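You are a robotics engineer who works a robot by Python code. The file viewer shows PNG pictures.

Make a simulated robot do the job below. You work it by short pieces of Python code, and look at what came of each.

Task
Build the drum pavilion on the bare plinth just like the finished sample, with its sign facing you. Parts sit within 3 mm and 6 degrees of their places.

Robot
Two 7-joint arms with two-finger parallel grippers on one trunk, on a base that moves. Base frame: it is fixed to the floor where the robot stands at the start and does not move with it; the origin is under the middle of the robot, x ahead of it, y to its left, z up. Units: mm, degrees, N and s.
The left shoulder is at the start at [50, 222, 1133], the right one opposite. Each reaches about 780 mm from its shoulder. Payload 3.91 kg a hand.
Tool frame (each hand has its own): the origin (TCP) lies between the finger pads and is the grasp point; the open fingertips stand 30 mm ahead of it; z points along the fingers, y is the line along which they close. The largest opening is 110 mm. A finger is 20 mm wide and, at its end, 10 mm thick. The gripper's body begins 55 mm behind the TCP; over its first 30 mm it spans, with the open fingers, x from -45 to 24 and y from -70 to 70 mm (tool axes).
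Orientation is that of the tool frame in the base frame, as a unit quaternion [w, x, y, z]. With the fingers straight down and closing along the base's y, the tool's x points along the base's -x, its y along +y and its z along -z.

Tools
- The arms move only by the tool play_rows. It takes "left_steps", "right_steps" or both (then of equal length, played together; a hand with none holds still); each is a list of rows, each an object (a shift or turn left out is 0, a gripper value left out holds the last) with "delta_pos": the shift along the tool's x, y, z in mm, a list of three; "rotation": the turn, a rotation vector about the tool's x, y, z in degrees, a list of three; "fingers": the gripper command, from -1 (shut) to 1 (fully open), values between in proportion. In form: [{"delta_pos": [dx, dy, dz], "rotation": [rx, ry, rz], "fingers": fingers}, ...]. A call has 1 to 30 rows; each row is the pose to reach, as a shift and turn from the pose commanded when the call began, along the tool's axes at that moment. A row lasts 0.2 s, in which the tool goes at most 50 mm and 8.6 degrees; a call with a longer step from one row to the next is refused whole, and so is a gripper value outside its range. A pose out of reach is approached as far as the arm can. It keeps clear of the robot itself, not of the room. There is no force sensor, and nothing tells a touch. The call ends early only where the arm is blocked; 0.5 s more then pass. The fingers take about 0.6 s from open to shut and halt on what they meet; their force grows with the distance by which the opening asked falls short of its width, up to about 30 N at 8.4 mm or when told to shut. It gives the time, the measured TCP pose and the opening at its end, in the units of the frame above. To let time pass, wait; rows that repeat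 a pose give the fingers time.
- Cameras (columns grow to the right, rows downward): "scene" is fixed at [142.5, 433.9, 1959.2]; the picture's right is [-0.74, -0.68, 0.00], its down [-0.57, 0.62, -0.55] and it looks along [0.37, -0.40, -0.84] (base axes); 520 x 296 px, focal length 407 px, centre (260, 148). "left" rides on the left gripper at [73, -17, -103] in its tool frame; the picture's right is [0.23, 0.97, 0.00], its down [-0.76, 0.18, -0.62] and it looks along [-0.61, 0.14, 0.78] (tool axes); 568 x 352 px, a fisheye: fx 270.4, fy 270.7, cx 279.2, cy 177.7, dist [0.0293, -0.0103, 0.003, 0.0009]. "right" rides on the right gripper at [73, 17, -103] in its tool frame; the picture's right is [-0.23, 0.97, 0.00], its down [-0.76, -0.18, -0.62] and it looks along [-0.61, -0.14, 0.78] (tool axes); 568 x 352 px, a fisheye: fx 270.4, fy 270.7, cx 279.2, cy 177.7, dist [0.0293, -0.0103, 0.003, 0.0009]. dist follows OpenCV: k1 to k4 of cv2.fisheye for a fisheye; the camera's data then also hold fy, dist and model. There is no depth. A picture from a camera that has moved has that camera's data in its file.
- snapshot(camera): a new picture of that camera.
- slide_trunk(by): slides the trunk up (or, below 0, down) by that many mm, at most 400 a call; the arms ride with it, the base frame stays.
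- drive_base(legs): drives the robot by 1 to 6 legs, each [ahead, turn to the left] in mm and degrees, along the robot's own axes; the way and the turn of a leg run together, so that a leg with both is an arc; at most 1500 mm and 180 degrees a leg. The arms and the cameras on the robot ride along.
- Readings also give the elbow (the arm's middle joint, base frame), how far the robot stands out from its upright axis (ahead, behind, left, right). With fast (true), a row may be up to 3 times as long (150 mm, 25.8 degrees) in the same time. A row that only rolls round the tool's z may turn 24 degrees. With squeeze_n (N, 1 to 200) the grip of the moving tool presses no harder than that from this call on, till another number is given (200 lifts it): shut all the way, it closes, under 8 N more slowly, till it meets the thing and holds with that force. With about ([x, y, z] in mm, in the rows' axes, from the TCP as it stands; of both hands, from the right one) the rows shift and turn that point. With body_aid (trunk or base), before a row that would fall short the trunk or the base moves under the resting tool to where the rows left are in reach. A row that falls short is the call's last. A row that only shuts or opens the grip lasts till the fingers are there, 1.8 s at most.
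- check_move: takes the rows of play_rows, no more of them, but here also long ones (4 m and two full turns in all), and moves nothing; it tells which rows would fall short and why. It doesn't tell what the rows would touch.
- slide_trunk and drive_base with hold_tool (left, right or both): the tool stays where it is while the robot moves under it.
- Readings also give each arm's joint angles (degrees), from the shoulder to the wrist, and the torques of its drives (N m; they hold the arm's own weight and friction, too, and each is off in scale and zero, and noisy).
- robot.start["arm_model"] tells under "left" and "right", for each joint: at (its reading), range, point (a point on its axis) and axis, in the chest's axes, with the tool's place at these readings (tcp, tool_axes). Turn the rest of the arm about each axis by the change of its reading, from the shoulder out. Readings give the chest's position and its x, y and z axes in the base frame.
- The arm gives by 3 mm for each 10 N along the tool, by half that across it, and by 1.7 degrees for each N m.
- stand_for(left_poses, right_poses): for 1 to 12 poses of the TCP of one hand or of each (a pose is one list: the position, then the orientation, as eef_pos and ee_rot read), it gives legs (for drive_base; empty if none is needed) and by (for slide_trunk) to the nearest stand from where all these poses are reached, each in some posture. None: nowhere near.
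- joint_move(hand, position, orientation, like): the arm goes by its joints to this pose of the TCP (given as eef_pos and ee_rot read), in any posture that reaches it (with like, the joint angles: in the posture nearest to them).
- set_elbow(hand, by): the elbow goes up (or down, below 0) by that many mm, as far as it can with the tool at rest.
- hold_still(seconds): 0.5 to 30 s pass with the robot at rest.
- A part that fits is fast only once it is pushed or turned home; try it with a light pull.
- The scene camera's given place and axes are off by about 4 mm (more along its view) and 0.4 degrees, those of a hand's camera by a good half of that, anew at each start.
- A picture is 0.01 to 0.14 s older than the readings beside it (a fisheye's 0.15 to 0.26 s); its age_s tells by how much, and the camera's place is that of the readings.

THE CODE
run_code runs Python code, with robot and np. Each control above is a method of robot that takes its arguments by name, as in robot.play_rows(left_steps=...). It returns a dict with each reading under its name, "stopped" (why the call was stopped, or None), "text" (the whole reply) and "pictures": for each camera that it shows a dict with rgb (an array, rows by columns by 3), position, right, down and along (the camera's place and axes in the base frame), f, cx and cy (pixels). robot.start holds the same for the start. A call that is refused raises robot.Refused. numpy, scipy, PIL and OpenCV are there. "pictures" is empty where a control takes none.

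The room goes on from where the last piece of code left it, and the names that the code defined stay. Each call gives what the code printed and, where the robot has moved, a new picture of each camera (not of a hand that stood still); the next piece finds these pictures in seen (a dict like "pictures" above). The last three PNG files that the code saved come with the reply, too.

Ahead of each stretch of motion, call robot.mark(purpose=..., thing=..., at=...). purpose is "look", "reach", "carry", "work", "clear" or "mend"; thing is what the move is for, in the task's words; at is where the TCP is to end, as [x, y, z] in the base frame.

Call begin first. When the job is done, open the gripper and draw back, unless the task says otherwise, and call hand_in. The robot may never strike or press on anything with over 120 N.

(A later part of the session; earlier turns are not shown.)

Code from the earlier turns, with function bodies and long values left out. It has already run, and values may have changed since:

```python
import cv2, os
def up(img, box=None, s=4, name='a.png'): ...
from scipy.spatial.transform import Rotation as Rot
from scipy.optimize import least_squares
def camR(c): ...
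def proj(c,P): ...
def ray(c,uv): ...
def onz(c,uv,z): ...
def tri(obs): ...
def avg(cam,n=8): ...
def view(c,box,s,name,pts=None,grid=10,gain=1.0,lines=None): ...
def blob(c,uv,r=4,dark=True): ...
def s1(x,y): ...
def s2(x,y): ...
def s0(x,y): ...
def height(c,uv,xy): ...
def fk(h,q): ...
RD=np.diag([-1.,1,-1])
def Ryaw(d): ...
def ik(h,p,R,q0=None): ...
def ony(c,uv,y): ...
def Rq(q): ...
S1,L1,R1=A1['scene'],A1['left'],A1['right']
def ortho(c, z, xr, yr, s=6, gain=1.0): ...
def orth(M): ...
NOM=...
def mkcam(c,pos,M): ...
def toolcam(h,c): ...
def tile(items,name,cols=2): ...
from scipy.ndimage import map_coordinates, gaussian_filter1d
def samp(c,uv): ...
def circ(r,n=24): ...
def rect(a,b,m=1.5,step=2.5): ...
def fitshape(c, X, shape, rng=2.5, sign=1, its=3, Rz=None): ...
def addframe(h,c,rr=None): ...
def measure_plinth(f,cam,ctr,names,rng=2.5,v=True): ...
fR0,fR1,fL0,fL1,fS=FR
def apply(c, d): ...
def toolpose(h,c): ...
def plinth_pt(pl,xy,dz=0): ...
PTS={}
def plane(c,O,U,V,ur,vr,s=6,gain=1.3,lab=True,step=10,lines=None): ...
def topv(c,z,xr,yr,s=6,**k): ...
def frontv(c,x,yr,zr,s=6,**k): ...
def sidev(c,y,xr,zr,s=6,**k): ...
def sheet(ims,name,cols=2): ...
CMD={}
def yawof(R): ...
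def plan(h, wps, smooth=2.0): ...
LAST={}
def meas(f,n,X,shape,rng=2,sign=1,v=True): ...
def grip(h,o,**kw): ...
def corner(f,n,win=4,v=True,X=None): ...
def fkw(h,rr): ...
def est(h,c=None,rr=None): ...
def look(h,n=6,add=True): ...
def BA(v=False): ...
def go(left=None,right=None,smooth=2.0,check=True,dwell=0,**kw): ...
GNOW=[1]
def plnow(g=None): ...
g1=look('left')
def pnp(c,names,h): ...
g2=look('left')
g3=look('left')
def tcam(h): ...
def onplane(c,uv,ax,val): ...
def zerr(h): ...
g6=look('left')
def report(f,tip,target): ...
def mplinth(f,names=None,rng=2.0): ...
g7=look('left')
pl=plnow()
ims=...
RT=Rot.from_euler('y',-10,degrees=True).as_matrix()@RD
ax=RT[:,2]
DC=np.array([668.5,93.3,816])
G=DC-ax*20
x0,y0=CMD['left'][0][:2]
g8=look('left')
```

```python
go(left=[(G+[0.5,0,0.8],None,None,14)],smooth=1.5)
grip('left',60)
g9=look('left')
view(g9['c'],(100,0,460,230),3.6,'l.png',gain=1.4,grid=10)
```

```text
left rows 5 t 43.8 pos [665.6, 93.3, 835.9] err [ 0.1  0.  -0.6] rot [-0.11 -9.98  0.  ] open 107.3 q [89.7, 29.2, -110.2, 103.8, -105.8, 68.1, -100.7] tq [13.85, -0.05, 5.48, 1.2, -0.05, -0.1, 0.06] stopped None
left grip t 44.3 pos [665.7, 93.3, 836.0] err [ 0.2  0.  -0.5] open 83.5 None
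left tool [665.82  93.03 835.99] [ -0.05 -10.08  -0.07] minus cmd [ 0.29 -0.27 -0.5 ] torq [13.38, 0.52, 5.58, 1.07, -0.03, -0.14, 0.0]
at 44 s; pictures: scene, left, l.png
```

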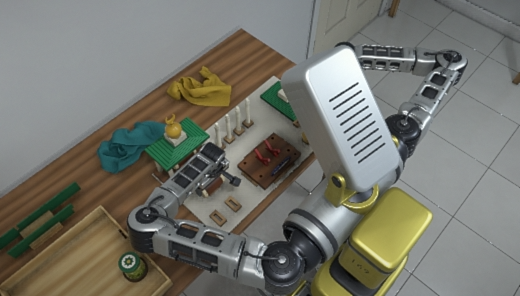

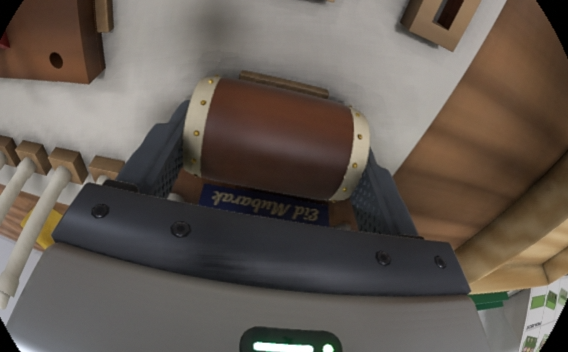

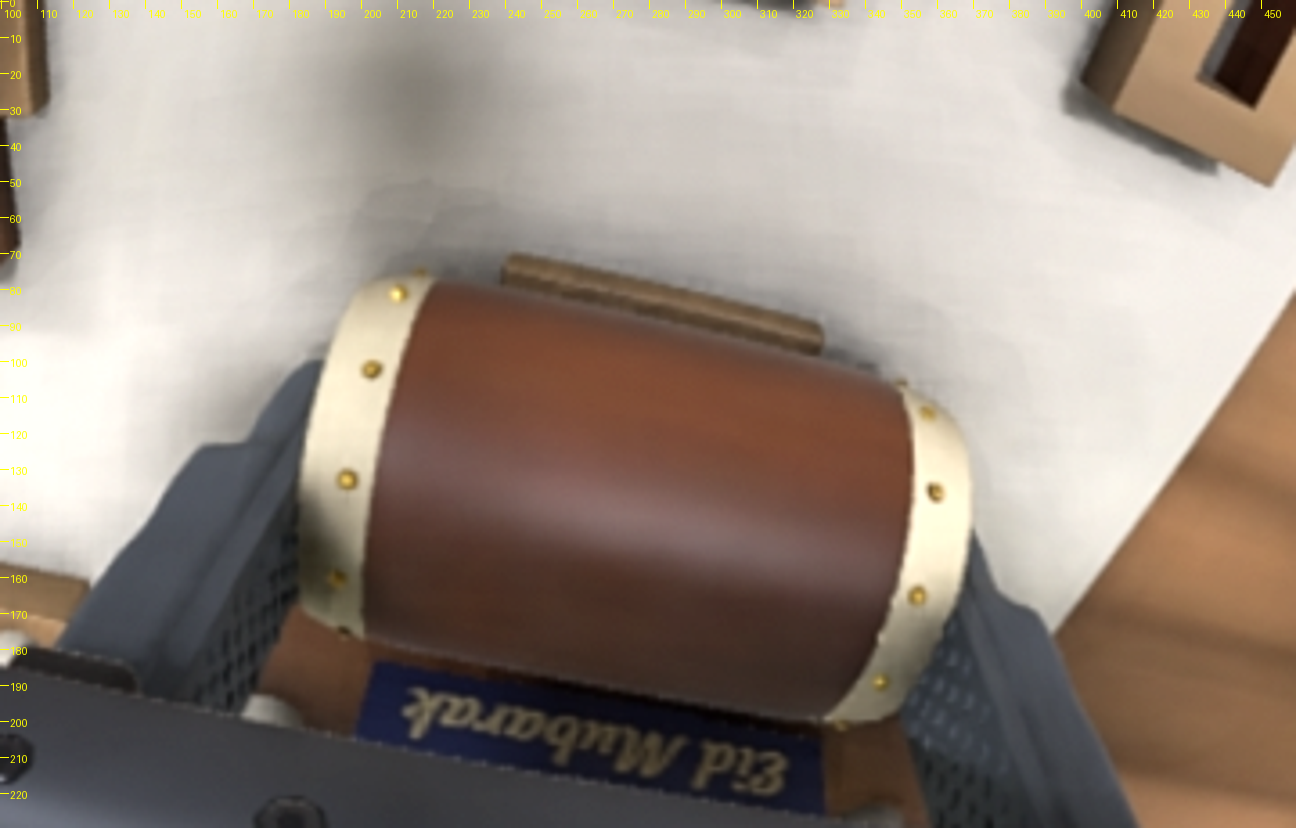

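```python
def edge_along(c,P0,P1,n=121,ch=None):
    t=np.linspace(0,1,n); P=np.array(P0,float)+(np.array(P1,float)-P0)*t[:,None]; I=samp(c,proj(c,P))
    g=I[:,0]/(I.sum(1)+1e-6) if ch=='red' else None
    G=np.abs(gaussian_filter1d(np.gradient(g),2)) if ch else gaussian_filter1d(np.linalg.norm(np.gradient(I,axis=0),axis=1),2)
    W=np.clip(G-.6*G.max(),0,None); k=G.argmax(); W[np.abs(np.arange(n)-k)>15]=0; return (P*W[:,None]).sum(0)/W.sum()
rays=[]
for f,z,xs in [(fL1,822,(639,694.5)),(g8,816,(638.3,702.5))]:
    for x,s in zip(xs,(-1,1)):
        for y in ((65,120) if s<0 else (70,117)):
            P=edge_along(f['cam'],(x-2.5,y,z),(x+2.5,y,z),ch='red'); rays.append((f['cam']['position'][[0,2]],P[[0,2]],s)); print(P)
for uv,s in (((228,78.5),-1),((338,103),-1),((215,179),1),((315,198.5),1)):
    P=onz(g9['cam'],uv,816)[0]; P=edge_along(g9['cam'],P-[2.5,0,0],P+[2.5,0,0],ch='red'); print(P); rays.append((g9['cam']['position'][[0,2]],P[[0,2]],s))
def rs(x):
    o=[]
    for a,b,s in rays:
        d=(b-a)/np.linalg.norm(b-a); nrm=np.array([-d[1],d[0]]); o.append(np.dot(a-x[:2],nrm)*s-x[2])
    return o
s=least_squares(rs,[668,816,26]); print(s.x,s.fun); p,R=g9['tool']; DT=R.T@(np.array([s.x[0],p[1],s.x[1]])-p); print('drum in tool',DT)
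sheet([topv(fL1['cam'],z,(720,810),(15,185),6,gain=1.6) for z in (862,880)],'b.png',1)
```

```text
[639.74  65.   822.  ]
[639.62 120.   822.  ]
[693.54  70.   822.  ]
[693.71 117.   822.  ]
[638.51  65.   816.  ]
[638.72 120.   816.  ]
[704.78  70.   816.  ]
[704.83 117.   816.  ]
[637.55  65.4  816.  ]
[638.18 117.43 816.  ]
[711.57  64.06 816.  ]
[712.83 130.4  816.  ]
[667.05 818.37  26.15] [-1.09 -0.97 -0.59 -0.43  0.73  0.52  0.39  0.43  0.69  0.09 -0.18  0.43]
drum in tool [ 1.87  0.02 17.57]
at 44 s; pictures: b.png
```

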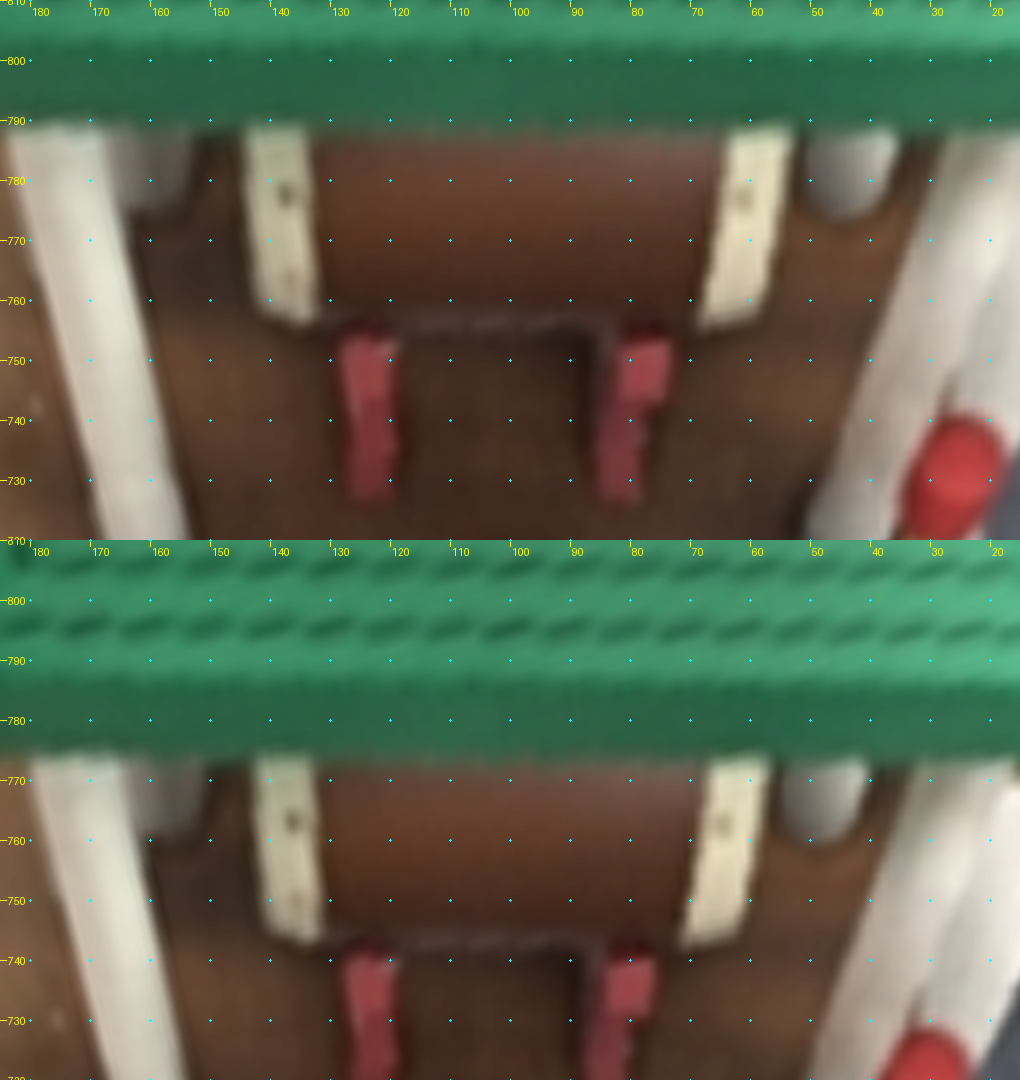

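```python
robot.mark(purpose='carry',thing='drum',at=[603.9,-106.5,882.5])
c=CMD['left'][0]
go(left=[((c[0]-3,c[1],875),None,None,18),((650,70,920),None,None,32),((603.6,-106.9,922),None,None,42),((603.6,-106.9,897),None,None,13),((603.6,-106.9,888),None,None,6)],dwell=2)
g10=look('left'); mplinth(g10,['FL','FR','BR','BL']); BA(); 
p,R=g10['tool']; print('drum',p+R@[0.96,0,19.8],'plinth',plnow())
view(g10['c'],(100,0,460,230),3.6,'l.png',gain=1.4,grid=10)
fs=look('scene',add=False); view(fs['c'],(235,130,315,200),12,'s.png',gain=1.4)
```

```text
left rows 16 t 47.6 pos [603.0, -107.5, 888.3] err [-0.6 -0.6  0.3] rot [ -0.11 -10.1    0.  ] open 83.5 q [94.4, -5.6, -103.9, 89.4, -95.7, 76.7, -83.5] tq [13.12, 0.35, 6.28, 0.03, -0.07, -0.07, 0.02] stopped None
left tool [ 604.11 -107.32  888.58] [ -0.04 -10.14   0.02] minus cmd [ 0.51 -0.42  0.58] torq [13.12, 0.35, 6.28, 0.03, -0.07, -0.07, 0.02]
FL [0.15 0.  ] 0.27 0.09  | FR [ 0.46 -0.67] 0.31 0.08  | BR [ 0.61 -1.64] -0.08 0.88 REJECTED | BL [ 0.72 -1.88] -0.53 1.02 REJECTED | 
L [ 3.39  0.73  0.96 -0.23 -0.01 -0.31] R [ 0.99 -0.88  2.24 -0.22  0.1   0.2 ] plinth [ 607.67 -106.4   809.12   -0.16] now [ 606.38 -106.62  809.12   -0.09] cost 141.3 479
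drum [ 606.61 -107.16  868.38] plinth [ 606.38 -106.62  809.12   -0.09]
at 48 s; pictures: scene, left, l.png, s.png
```

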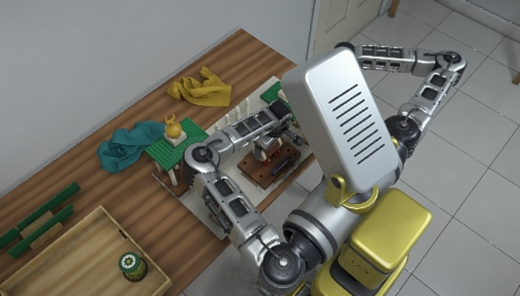

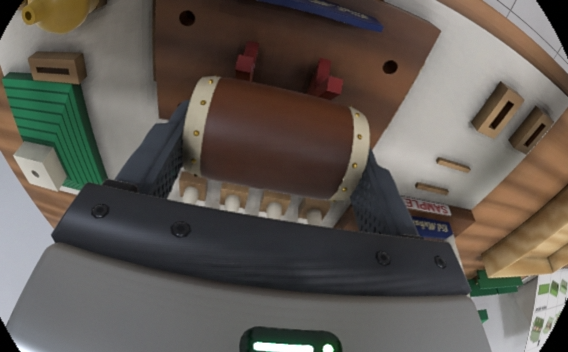

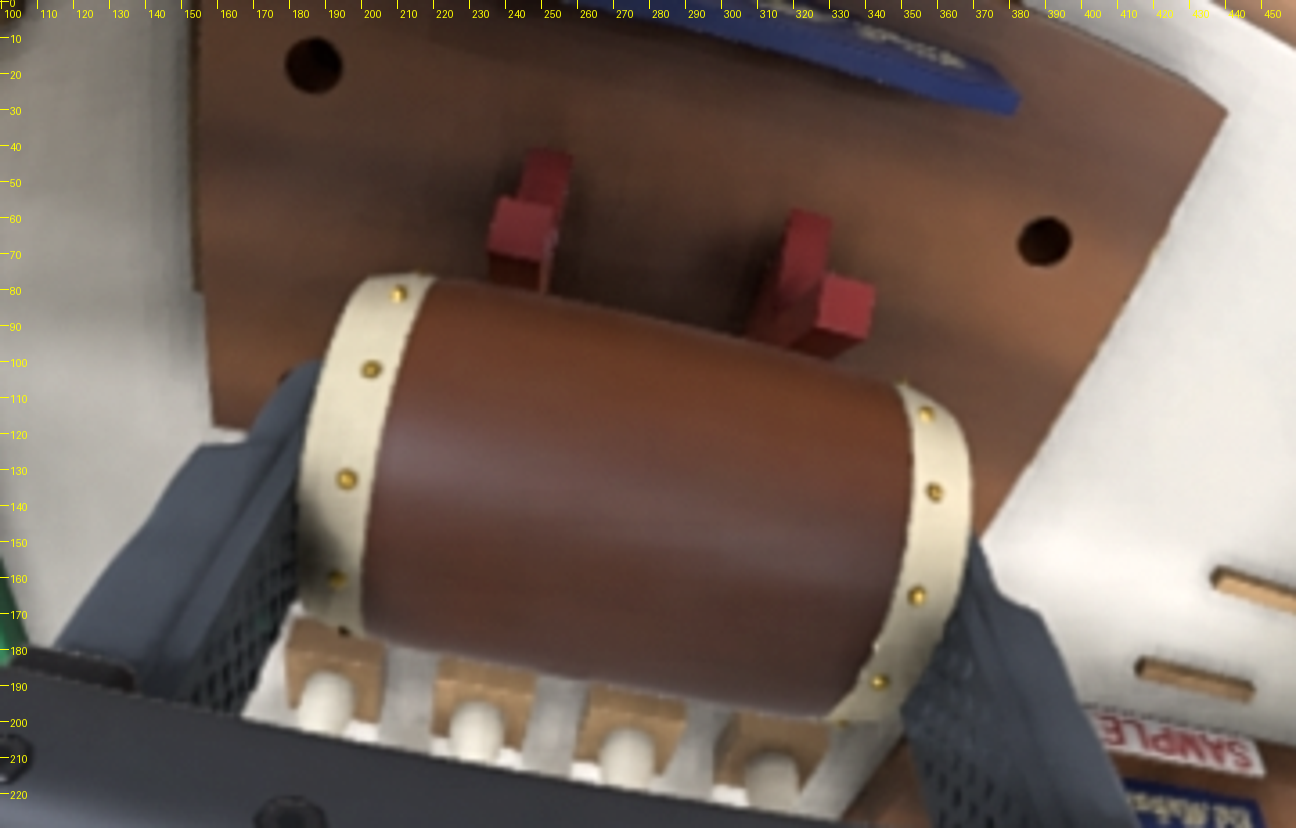

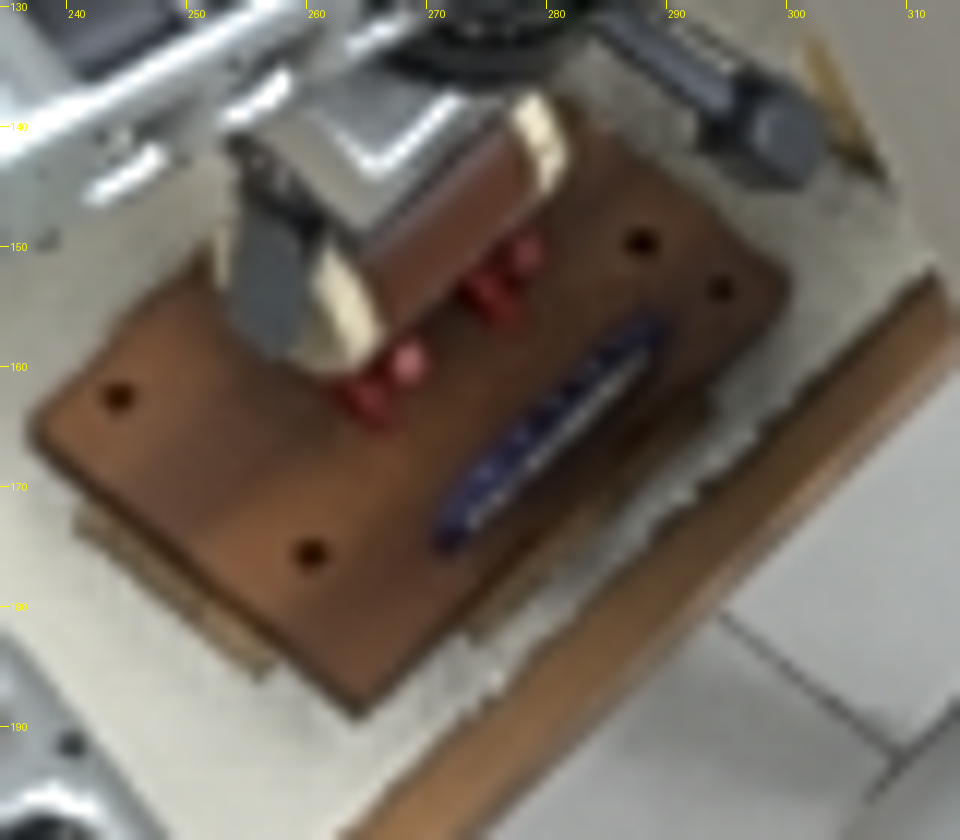

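```python
def Rtilt(yaw,tilt): return Rot.from_euler('z',yaw,degrees=True).as_matrix()@Rot.from_euler('y',-tilt,degrees=True).as_matrix()@RD
q0=LAST['r']['left_joint angles']
tgt=np.array([[570,-38,809],[642,-38,809],[570,-174,809],[570,-38,935],[642,-38,935],[570,-174,935],[642,-174,935],[606,-106,985],[606,-106,1070]])
for yaw,tilt,p in [(-90,60,(620,130,975)),(-75,60,(570,130,975)),(-60,60,(520,110,975)),(-60,45,(520,110,985)),(-75,50,(570,130,985)),(-70,55,(550,130,985))]:
    R=Rtilt(yaw,tilt); q,e=ik('left',np.array(p)-[226.5,0,1128],R,q0); t,Mn=NOM['left']; cam=mkcam(L1,np.array(p)+R@t,Mn@R.T)
    print(yaw,tilt,q.round(0),round(e,1),'cam',cam['position'].round(0),'elbow',(fk('left',q)[2][3]+[226.5,0,1128]).round(0)); print('    ',proj(cam,tgt).round(0).astype(int).tolist())
```

```text
-90 60 [ 120.   49. -146.  111. -163.  -35. -119.] 43.0 cam [603. 256. 963.] elbow [ 463.  438. 1215.]
     [[248, -1], [310, 12], [248, 38], [223, 103], [289, 116], [231, 113], [276, 122], [247, 151], [236, 212]]
-75 60 [ 124.   65. -146.  140. -111.    4. -171.] 42.7 cam [521. 247. 963.] elbow [ 397.  488. 1189.]
     [[254, -2], [311, 18], [230, 33], [229, 104], [290, 118], [213, 109], [256, 118], [238, 149], [228, 210]]
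-60 60 [ 115.   77. -137.  143. -111.   12. -171.] 43.1 cam [442. 210. 963.] elbow [ 356.  509. 1149.]
     [[266, -4], [313, 21], [216, 25], [241, 105], [294, 119], [197, 105], [240, 115], [233, 148], [222, 210]]
-60 45 [  46.   64.  -44.  143. -101.   63. -171.] 40.5 cam [ 443.  209. 1006.] elbow [ 388.  484. 1039.]
     [[257, 37], [301, 62], [209, 72], [235, 135], [286, 152], [190, 147], [231, 158], [226, 186], [215, 250]]
-75 50 [ 133.   60. -146.  141. -101.   15. -171.] 43.3 cam [521. 247. 995.] elbow [ 403.  475. 1223.]
     [[250, 23], [302, 43], [225, 62], [226, 121], [286, 136], [208, 136], [251, 145], [234, 172], [223, 234]]
-70 55 [ 130.   68. -146.  143. -105.   13. -171.] 28.0 cam [491. 243. 984.] elbow [ 381.  493. 1196.]
     [[257, 9], [308, 30], [224, 44], [233, 109], [290, 124], [207, 119], [249, 128], [236, 157], [225, 218]]
at 48 s; pictures: none, as the robot has not moved
```

```python
for yaw,tilt,p in [(-30,25,(560,130,1000)),(-40,25,(560,130,1000)),(-40,35,(560,130,1000)),(-45,35,(580,120,990)),(-30,35,(540,110,990)),(-50,30,(570,120,1000))]:
    R=Rtilt(yaw,tilt); q,e=ik('left',np.array(p)-[226.5,0,1128],R,q0); t,Mn=NOM['left']; cam=mkcam(L1,np.array(p)+R@t,Mn@R.T)
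    print(yaw,tilt,q.round(0),round(e,1),'cam',cam['position'].round(0),'elbow',(fk('left',q)[2][3]+[226.5,0,1128]).round(0)); print('    ',proj(cam,tgt).round(0).astype(int).tolist())
    rows,_,_=plan('left',[((604,-106,950),None,None,20),(p,R,None,45)]); print(robot.check_move(left_steps=rows)['text'][:200])
```

```text
-30 25 [ 108.   55.  -97.  143.  -99.   74. -120.] 0.0 cam [ 456.  170. 1062.] elbow [ 453.  456. 1183.]
     [[163, 42], [193, 82], [97, 73], [117, 125], [163, 163], [56, 145], [95, 172], [88, 193], [66, 268]]
every row is in reach
-40 25 [ 106.   58.  -95.  142.  -96.   71. -134.] 0.0 cam [ 465.  188. 1062.] elbow [ 443.  465. 1175.]
     [[178, 58], [213, 94], [121, 94], [140, 141], [189, 174], [87, 165], [128, 188], [120, 207], [101, 279]]
every row is in reach
-40 35 [  58.   55.  -47.  143. -109.   87. -142.] 17.8 cam [ 458.  193. 1042.] elbow [ 441.  456. 1043.]
     [[181, 27], [218, 62], [125, 63], [143, 118], [194, 147], [93, 138], [134, 157], [126, 180], [111, 252]]
left hand would fall short: row 11, 12 (row 11: joint 4 at its end (1 is at the shoulder); short by 19.0 mm and 4.0 degrees; the last pose is in reach with the trunk moved by -100.0 mm; with body_aid 
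-45 35 [ 105.   62. -101.  142. -106.   58. -139.] 0.0 cam [ 484.  192. 1032.] elbow [ 430.  476. 1164.]
     [[180, 27], [223, 61], [128, 68], [140, 123], [197, 151], [97, 145], [141, 164], [129, 188], [114, 262]]
every row is in reach
-30 35 [  51.   35.  -43.  143. -122.  109. -131.] 38.5 cam [ 428.  155. 1032.] elbow [482. 381. 982.]
     [[185, 24], [216, 63], [113, 53], [144, 121], [190, 152], [76, 134], [117, 155], [115, 184], [99, 260]]
left hand would fall short: row 10, 11 (row 10: joint 4 at its end (1 is at the shoulder); short by 31.0 mm and 5.0 degrees; the last pose is in reach with the trunk moved by -150.0 mm; with body_aid 
-50 30 [ 104.   61.  -95.  140.  -96.   63. -147.] 0.0 cam [ 483.  197. 1053.] elbow [ 435.  472. 1165.]
     [[196, 48], [237, 80], [147, 90], [162, 136], [216, 164], [119, 163], [161, 181], [151, 201], [135, 273]]
every row is in reach
at 48 s; pictures: scene
```

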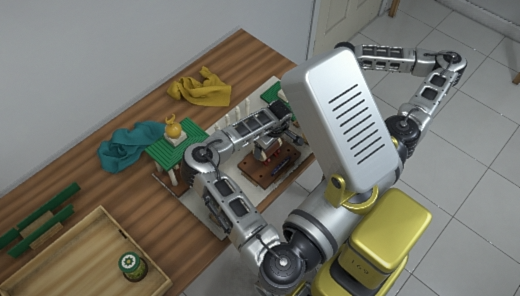

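```python
mask=np.zeros((352,568),np.uint8)
for poly in ([(178,96),(163,94),(143,116),(126,116),(83,171),(55,188),(45,240),(142,197),(178,131)],[(369,137),(387,141),(407,168),(452,240),(380,232),(356,165)],[(86,181),(230,205),(449,238),(470,295),(520,351),(0,351),(45,240)]):
    cv2.fillPoly(mask,[np.array(poly)],1)
best=[]
tg=tgt[[3,4,5,6,7]]
for yaw in (-30,-40,-50,-60,-70):
  for tilt in (10,20,30,40):
    for x in (560,590,620):
      for y in (130,160):
        for z in (990,1020,1050,1080):
            p=np.array([x,y,z]); R=Rtilt(yaw,tilt); t,Mn=NOM['left']; cam=mkcam(L1,p+R@t,Mn@R.T); uv=proj(cam,tg).round().astype(int)
            if (uv[:,0]<10).any() or (uv[:,1]<5).any() or (uv[:,1]>350).any(): continue
            if mask[uv[:,1],uv[:,0]].any(): continue
            best.append((np.hypot(yaw,tilt),yaw,tilt,x,y,z))
best.sort(); k=0
for b in best:
    p=np.array(b[3:]); R=Rtilt(b[1],b[2]); q,e=ik('left',p-[226.5,0,1128],R,q0)
    if e<.5 and q[3]<141 and q[6]>-166:
        t,Mn=NOM['left']; cam=mkcam(L1,p+R@t,Mn@R.T); print(b,q.round(0),cam['position'].round(0),proj(cam,tgt).round(0).astype(int).tolist()); k+=1
        if k>10: break
print(len(best))
```

```text
(np.float64(36.05551275463989), -30, 20, 620, 130, 1050) [ 108.   49.  -89.  124.  -86.   82. -134.] [ 521.  167. 1122.] [[153, 0], [180, 43], [88, 39], [99, 55], [142, 106], [39, 97], [76, 132], [63, 134], [27, 207]]
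(np.float64(36.05551275463989), -30, 20, 620, 130, 1080) [ 110.   48.  -85.  121.  -82.   86. -135.] [ 521.  167. 1152.] [[162, -9], [187, 33], [98, 29], [114, 38], [152, 88], [52, 81], [86, 116], [76, 113], [39, 179]]
(np.float64(36.05551275463989), -30, 20, 620, 160, 1050) [ 108.   55.  -89.  125.  -85.   82. -139.] [ 521.  197. 1122.] [[136, 9], [163, 50], [78, 47], [82, 66], [124, 113], [31, 104], [66, 136], [52, 140], [17, 208]]
(np.float64(36.05551275463989), -30, 20, 620, 160, 1080) [ 110.   54.  -84.  122.  -81.   86. -140.] [ 521.  197. 1152.] [[146, 0], [171, 39], [87, 37], [97, 49], [134, 95], [43, 88], [76, 120], [64, 120], [29, 182]]
(np.float64(42.42640687119285), -30, 30, 560, 130, 1080) [ 112.   57.  -81.  140.  -86.   81. -123.] [ 452.  173. 1133.] [[186, -8], [211, 30], [121, 24], [149, 53], [185, 93], [83, 83], [118, 111], [115, 119], [90, 185]]
(np.float64(42.42640687119285), -30, 30, 590, 130, 1080) [ 111.   55.  -84.  135.  -88.   79. -128.] [ 482.  173. 1133.] [[175, -25], [201, 15], [110, 11], [131, 34], [171, 78], [68, 70], [104, 100], [97, 105], [69, 174]]
(np.float64(42.42640687119285), -30, 30, 590, 160, 1050) [ 109.   64.  -89.  138.  -92.   75. -133.] [ 482.  203. 1103.] [[149, -5], [178, 33], [90, 30], [101, 63], [144, 103], [49, 93], [85, 120], [75, 131], [49, 200]]
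(np.float64(42.42640687119285), -30, 30, 590, 160, 1080) [ 111.   62.  -84.  135.  -87.   79. -134.] [ 482.  203. 1133.] [[158, -17], [185, 21], [99, 18], [114, 43], [153, 83], [59, 76], [93, 104], [85, 110], [58, 175]]
(np.float64(42.42640687119285), -30, 30, 620, 130, 1020) [ 108.   55.  -96.  133. -100.   69. -128.] [ 512.  173. 1073.] [[142, -20], [175, 24], [77, 23], [82, 58], [134, 104], [29, 94], [71, 124], [55, 139], [26, 221]]
(np.float64(42.42640687119285), -30, 30, 620, 130, 1050) [ 109.   55.  -91.  131.  -94.   73. -130.] [ 512.  173. 1103.] [[153, -32], [183, 11], [88, 10], [98, 34], [145, 81], [41, 75], [80, 105], [67, 114], [35, 191]]
(np.float64(42.42640687119285), -30, 30, 620, 130, 1080) [ 110.   54.  -86.  129.  -90.   78. -132.] [ 512.  173. 1133.] [[163, -43], [191, -1], [98, -2], [113, 14], [155, 61], [52, 56], [89, 88], [78, 90], [46, 162]]
78
at 48 s; pictures: none, as the robot has not moved
```

```python
go(left=[((603.3,-106.3,881.2),None,None,3.5)],smooth=1); print(zerr('left'))
robot.mark(purpose='clear',thing='drum',at=[615,130,1055])
grip('left',104)
go(left=[((596,-106.3,935),None,110,22),((600,-60,985),None,None,40),((615,130,1055),Rtilt(-30,20),None,45)],dwell=2)
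g11=look('left'); fs=look('scene',add=False)
view(g11['c'],(40,0,240,140),6.5,'l.png',gain=1.3,grid=10)
view(fs['c'],(235,130,315,200),12,'s.png',gain=1.4)
```

```text
left rows 3 t 48.4 pos [604.2, -106.0, 883.7] err [0.9 0.3 2.5] rot [  0.   -10.21   0.  ] open 83.5 q [93.9, -5.7, -104.3, 89.4, -96.3, 76.3, -83.3] tq [11.71, 0.46, 4.48, 0.61, 0.06, -0.3, 0.05] stopped None
2.948909189506253
left grip t 49.0 pos [603.7, -106.6, 881.5] err [ 0.4 -0.3  0.3] open 103.5 None
left rows 13 t 51.7 pos [616.6, 132.3, 1054.2] err [ 1.6  2.3 -0.8] rot [ -5.59 -19.57 -29.82] open 109.5 q [108.4, 50.1, -87.6, 124.6, -85.1, 82.5, -134.1] tq [10.9, -1.52, 5.47, -1.62, -0.1, -0.22, 0.07] stopped None
left tool [ 616.43  131.76 1054.92] [ -5.57 -19.62 -29.89] minus cmd [ 1.43  1.76 -0.08] torq [10.9, -1.52, 5.47, -1.62, -0.1, -0.22, 0.07]
at 52 s; pictures: scene, left, l.png, s.png
```

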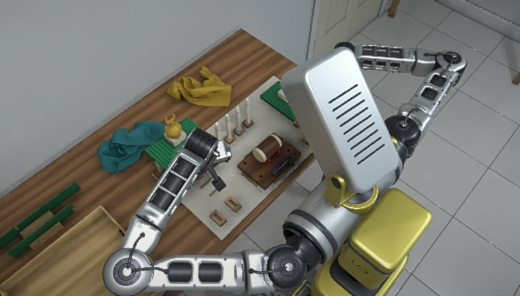

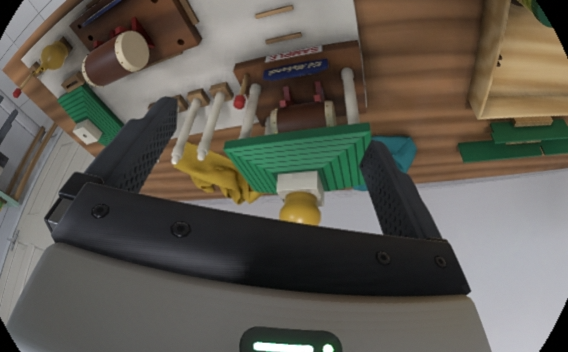

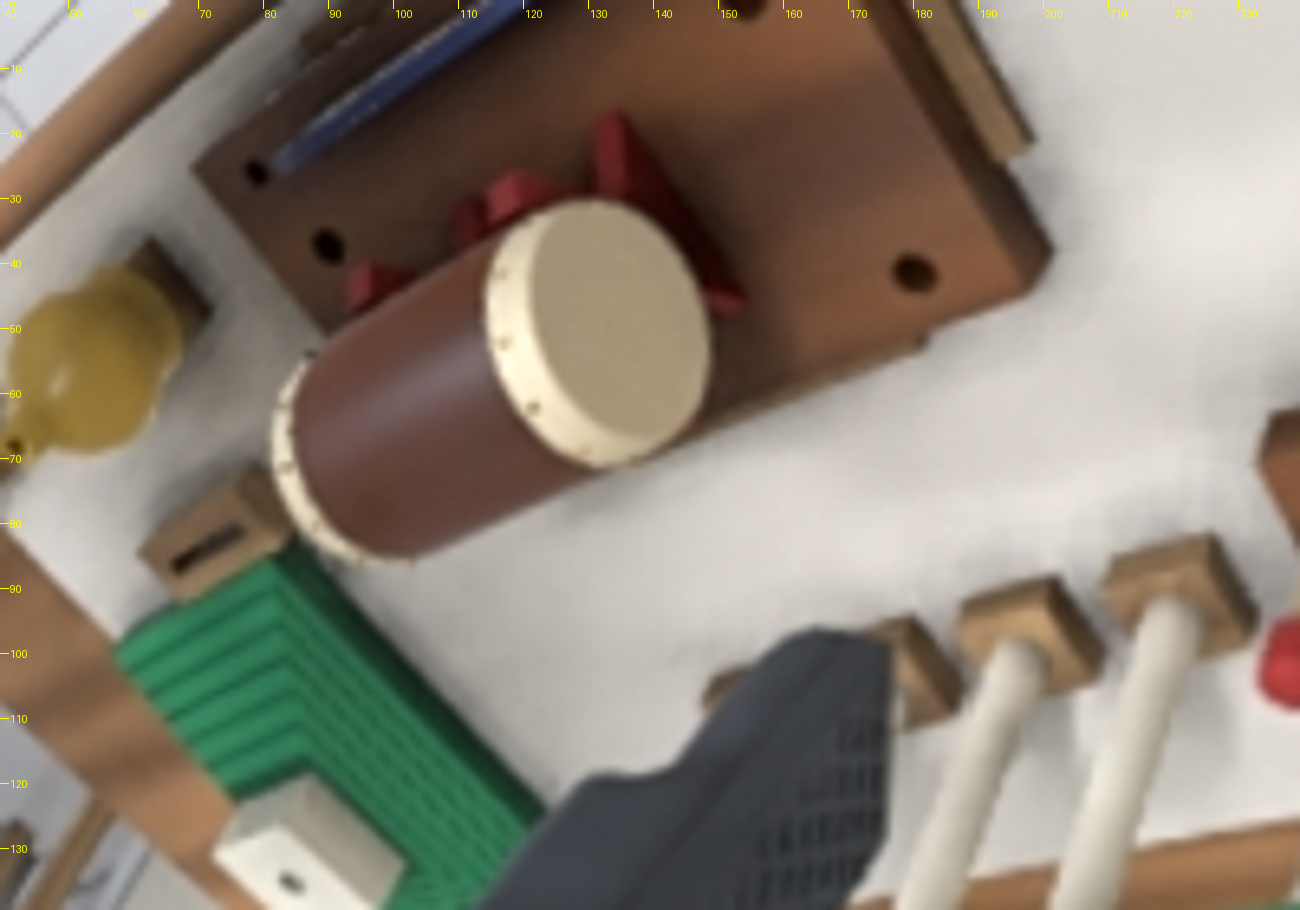

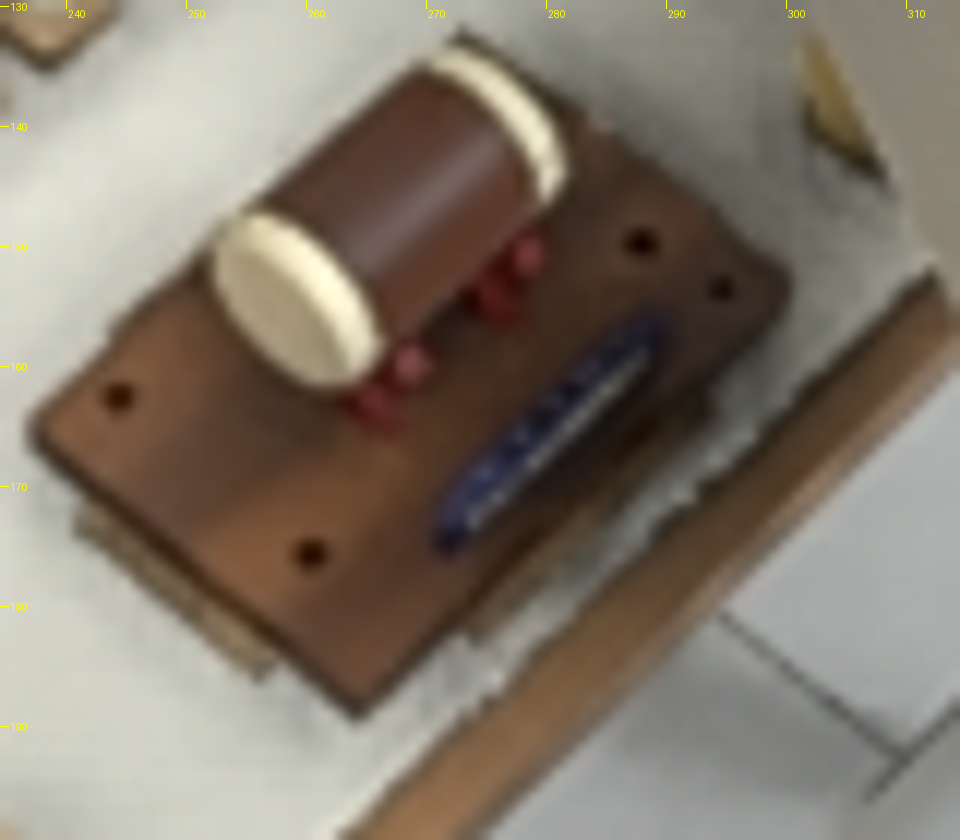

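```python
mplinth(g11,['BL','FR','mal'],3)
f10=look('right'); meas(f10,'_roofhole',PTS['_roofhole'],circ(5.2),2); corner(f10,'matFR'); corner(f10,'matBR'); BA(); print(f10['tool'][0],f10['d'],g11['d'])
sheet([topv(f10['cam'],z,(538,572),(-395,-360),17,gain=1.4,step=5) for z in (801.4,856,868)]+[frontv(f['cam'],554.3,(-395,-360),(790,880),6.5,gain=1.4,step=10) for f in (fR0,g11)]+[sidev(f10['cam'],-377,(538,572),(790,880),6.5,gain=1.4)],'a.png',3)
view(f10['c'],(255,55,300,130),13,'r.png',gain=1.4,grid=5)
```

```text
BL [-0.4  -0.15] -0.14 0.12  | FR [-0.58 -0.24] -0.17 0.2  | mal [-0.7  -0.12] -0.27 0.13  | 
right tool [ 555.02 -376.57  922.04] [ -0.12  -0.01 -90.04] minus cmd [ 1.02 -0.07  0.04] torq [5.92, 0.24, 4.66, -0.01, -0.03, 0.03, 0.07]
right _roofhole [ 723.42 -339.4   846.84] 0.21 0.08
matFR [243.14 114.81] [243.8  115.08]
matBR [530.39  73.8 ] [531.07  73.52]
L [ 3.35  0.67  0.95 -0.24  0.01 -0.32] R [ 0.99 -0.94  2.27 -0.23  0.11  0.19] plinth [ 607.73 -106.39  809.11   -0.14] now [ 606.3  -106.62  809.11   -0.08] cost 144.1 503
[ 554.68 -376.6   921.81] [-0.26 -0.06  0.24 -0.   -0.03  0.  ] [ 0.07  0.03  0.15 -0.01  0.02 -0.  ]
at 52 s; pictures: a.png, r.png
```

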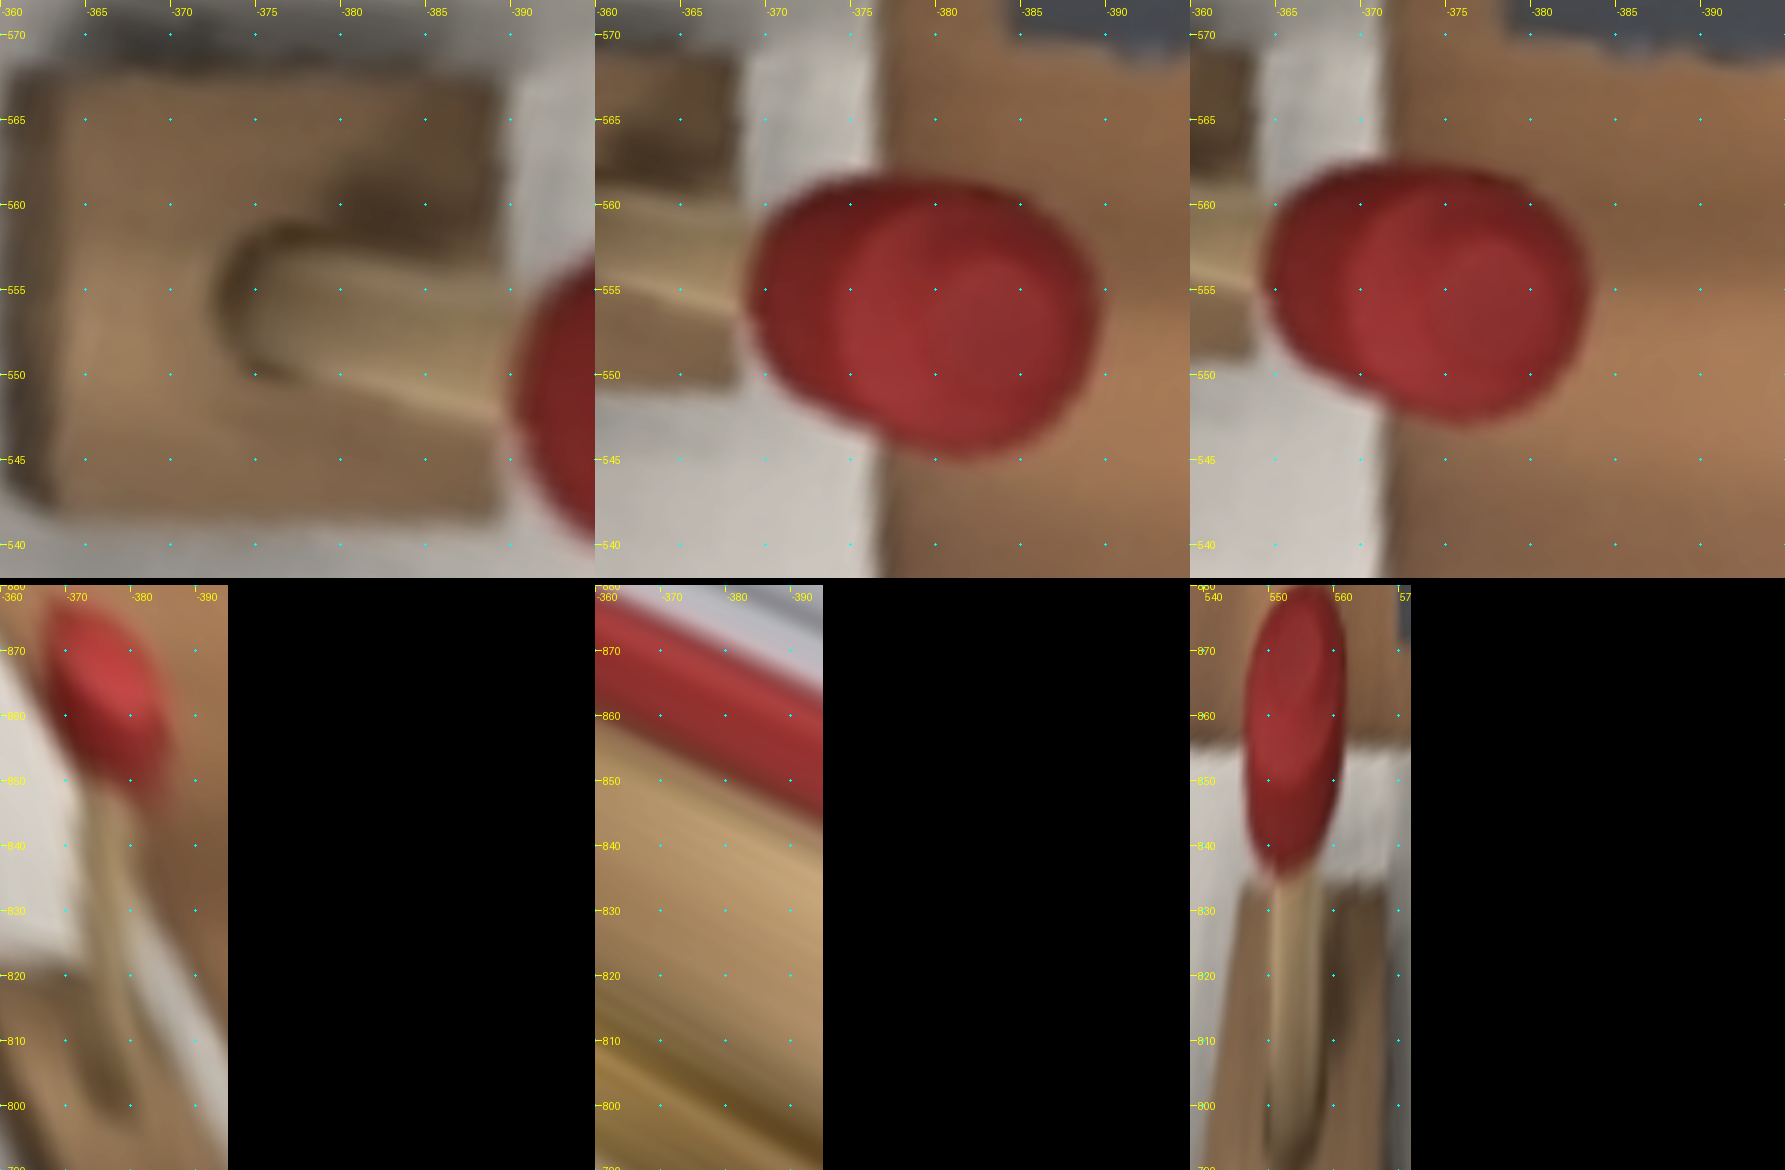

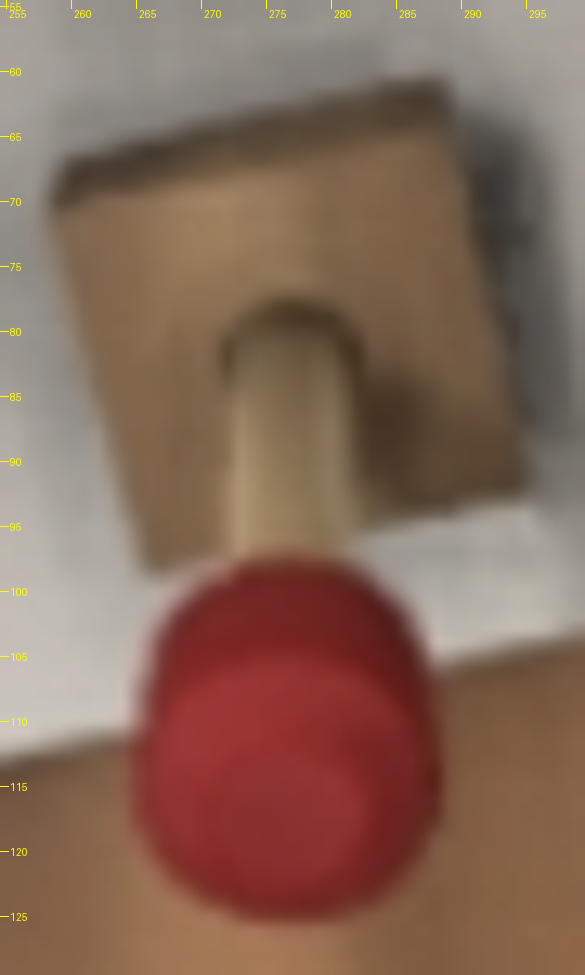

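```python
robot.mark(purpose='reach',thing='mallet',at=[554.4,-376.6,882])
go(right=[((553.7,-376.5,882.3),None,26,14)],smooth=1.5)
grip('right',0)
f11=look('right'); meas(f11,'_roofhole',PTS['_roofhole'],circ(5.2),2); corner(f11,'matFR'); corner(f11,'matBR'); BA(); print(f11['tool'][0],f11['d'])
view(f11['c'],(230,50,330,180),8,'r.png',gain=1.4,grid=5)
```

```text
right rows 5 t 53.2 pos [553.7, -377.6, 882.9] err [ 0.  -1.1  0.6] rot [ -0.25   0.13 -90.16] open 26.6 q [80.0, 87.7, -91.0, 121.3, -96.1, 81.0, -55.9] tq [5.78, 1.78, 4.61, 0.42, -0.07, -0.07, 0.07] stopped None
right grip t 53.7 pos [553.7, -377.6, 882.8] err [ 0.  -1.1  0.5] open 13.4 None
right tool [ 553.18 -377.    883.18] [ -0.16   0.04 -90.07] minus cmd [-0.52 -0.5   0.88] torq [5.93, 1.45, 4.61, 0.16, 0.0, 0.01, 0.04]
right _roofhole [ 723.51 -340.17  846.95] 0.2 0.09
matFR [240.42 133.98] [239.93 132.89]
matBR [555.21  87.08] [555.5   87.97]
L [ 3.36  0.67  0.92 -0.25  0.01 -0.33] R [ 1.01 -1.    2.25 -0.26  0.1   0.18] plinth [ 607.77 -106.43  809.15   -0.14] now [ 606.29 -106.63  809.15   -0.08] cost 154.2 515
[ 553.09 -376.84  882.9 ] [-0.14 -0.31  0.13 -0.02  0.01 -0.08]
at 54 s; pictures: scene, right, r.png
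```

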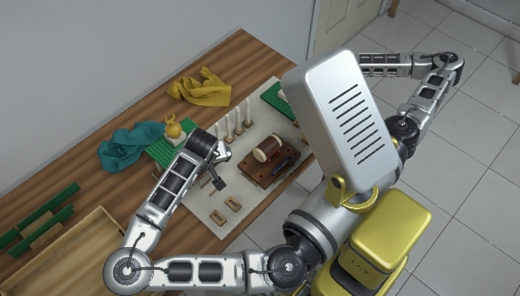

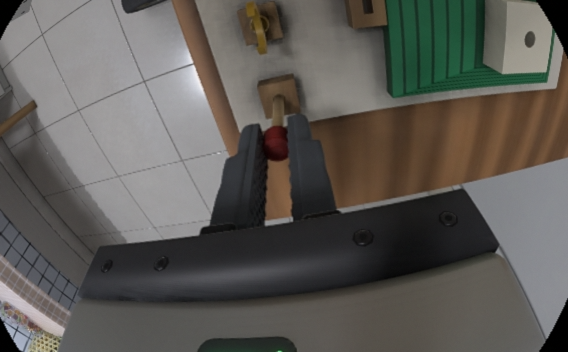

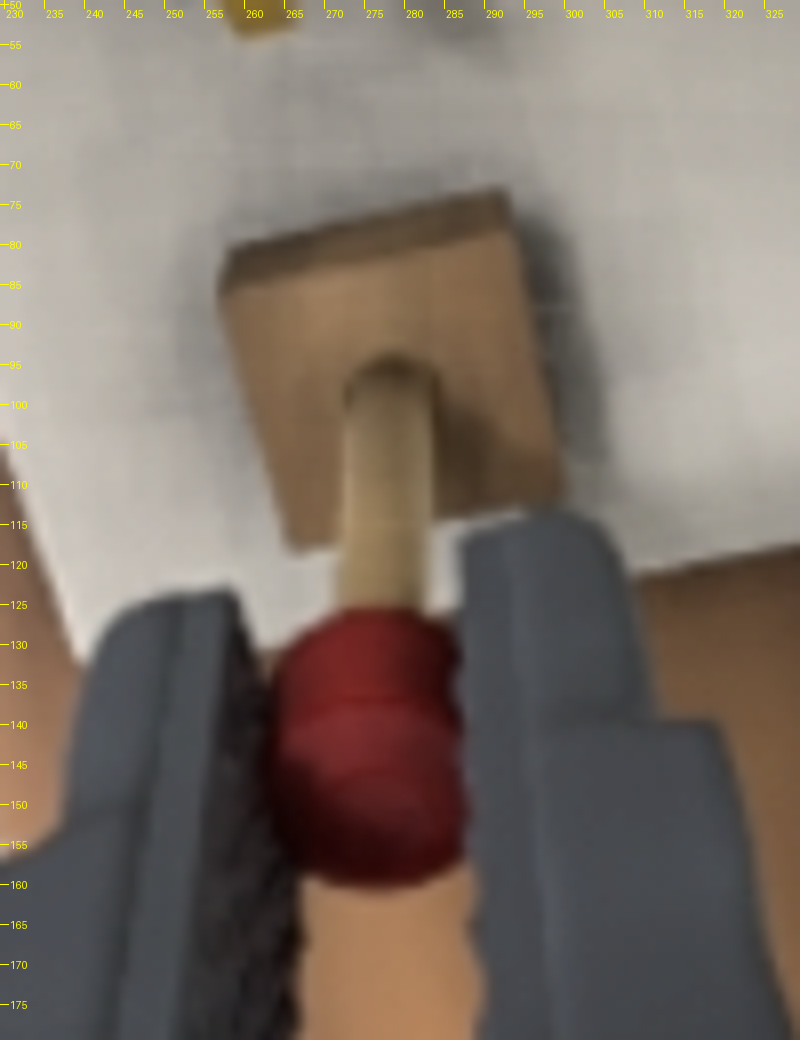

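```python
robot.mark(purpose='carry',thing='mallet',at=[543.5,-178.5,888])
go(right=[((553.9,-376.5,908),None,None,13),((552,-360,965),None,None,35),((546,-270,985),None,None,40),((542.8,-178.5,965),None,None,40),((542.8,-178.5,922),None,None,20),((542.8,-178.5,910),None,None,7)],dwell=2)
GNOW[0]=3
f12=look('right'); mplinth(f12,['FR','BR'],2.5)
view(f12['c'],(200,0,420,200),6,'r.png',gain=1.5,grid=10)
gl=look('left',add=False); view(gl['c'],(50,0,130,70),12,'l.png',gain=1.5,grid=10)
```

```text
right rows 17 t 57.2 pos [540.6, -178.4, 909.6] err [-2.2  0.1 -0.4] rot [ -0.13  -0.   -90.16] open 13.4 q [84.9, 55.4, -91.1, 132.9, -95.6, 88.2, -12.4] tq [9.17, 0.03, 4.31, 0.19, 0.03, 0.05, 0.05] stopped None
right tool [ 541.15 -179.18  909.25] [ -0.18   0.1  -90.07] minus cmd [-1.65 -0.68 -0.75] torq [9.17, 0.03, 4.31, 0.19, 0.03, 0.05, 0.05]
FR [-0.49  0.54] 0.28 0.09  | BR [-0.03 -2.15] -1.95 0.87 REJECTED | 
left tool [ 615.98  132.04 1054.05] [ -5.45 -19.61 -29.72] minus cmd [ 0.98  2.04 -0.95] torq [10.52, -0.94, 5.46, -1.2, -0.12, -0.28, 0.02]
at 57 s; pictures: scene, right, r.png, l.png
```

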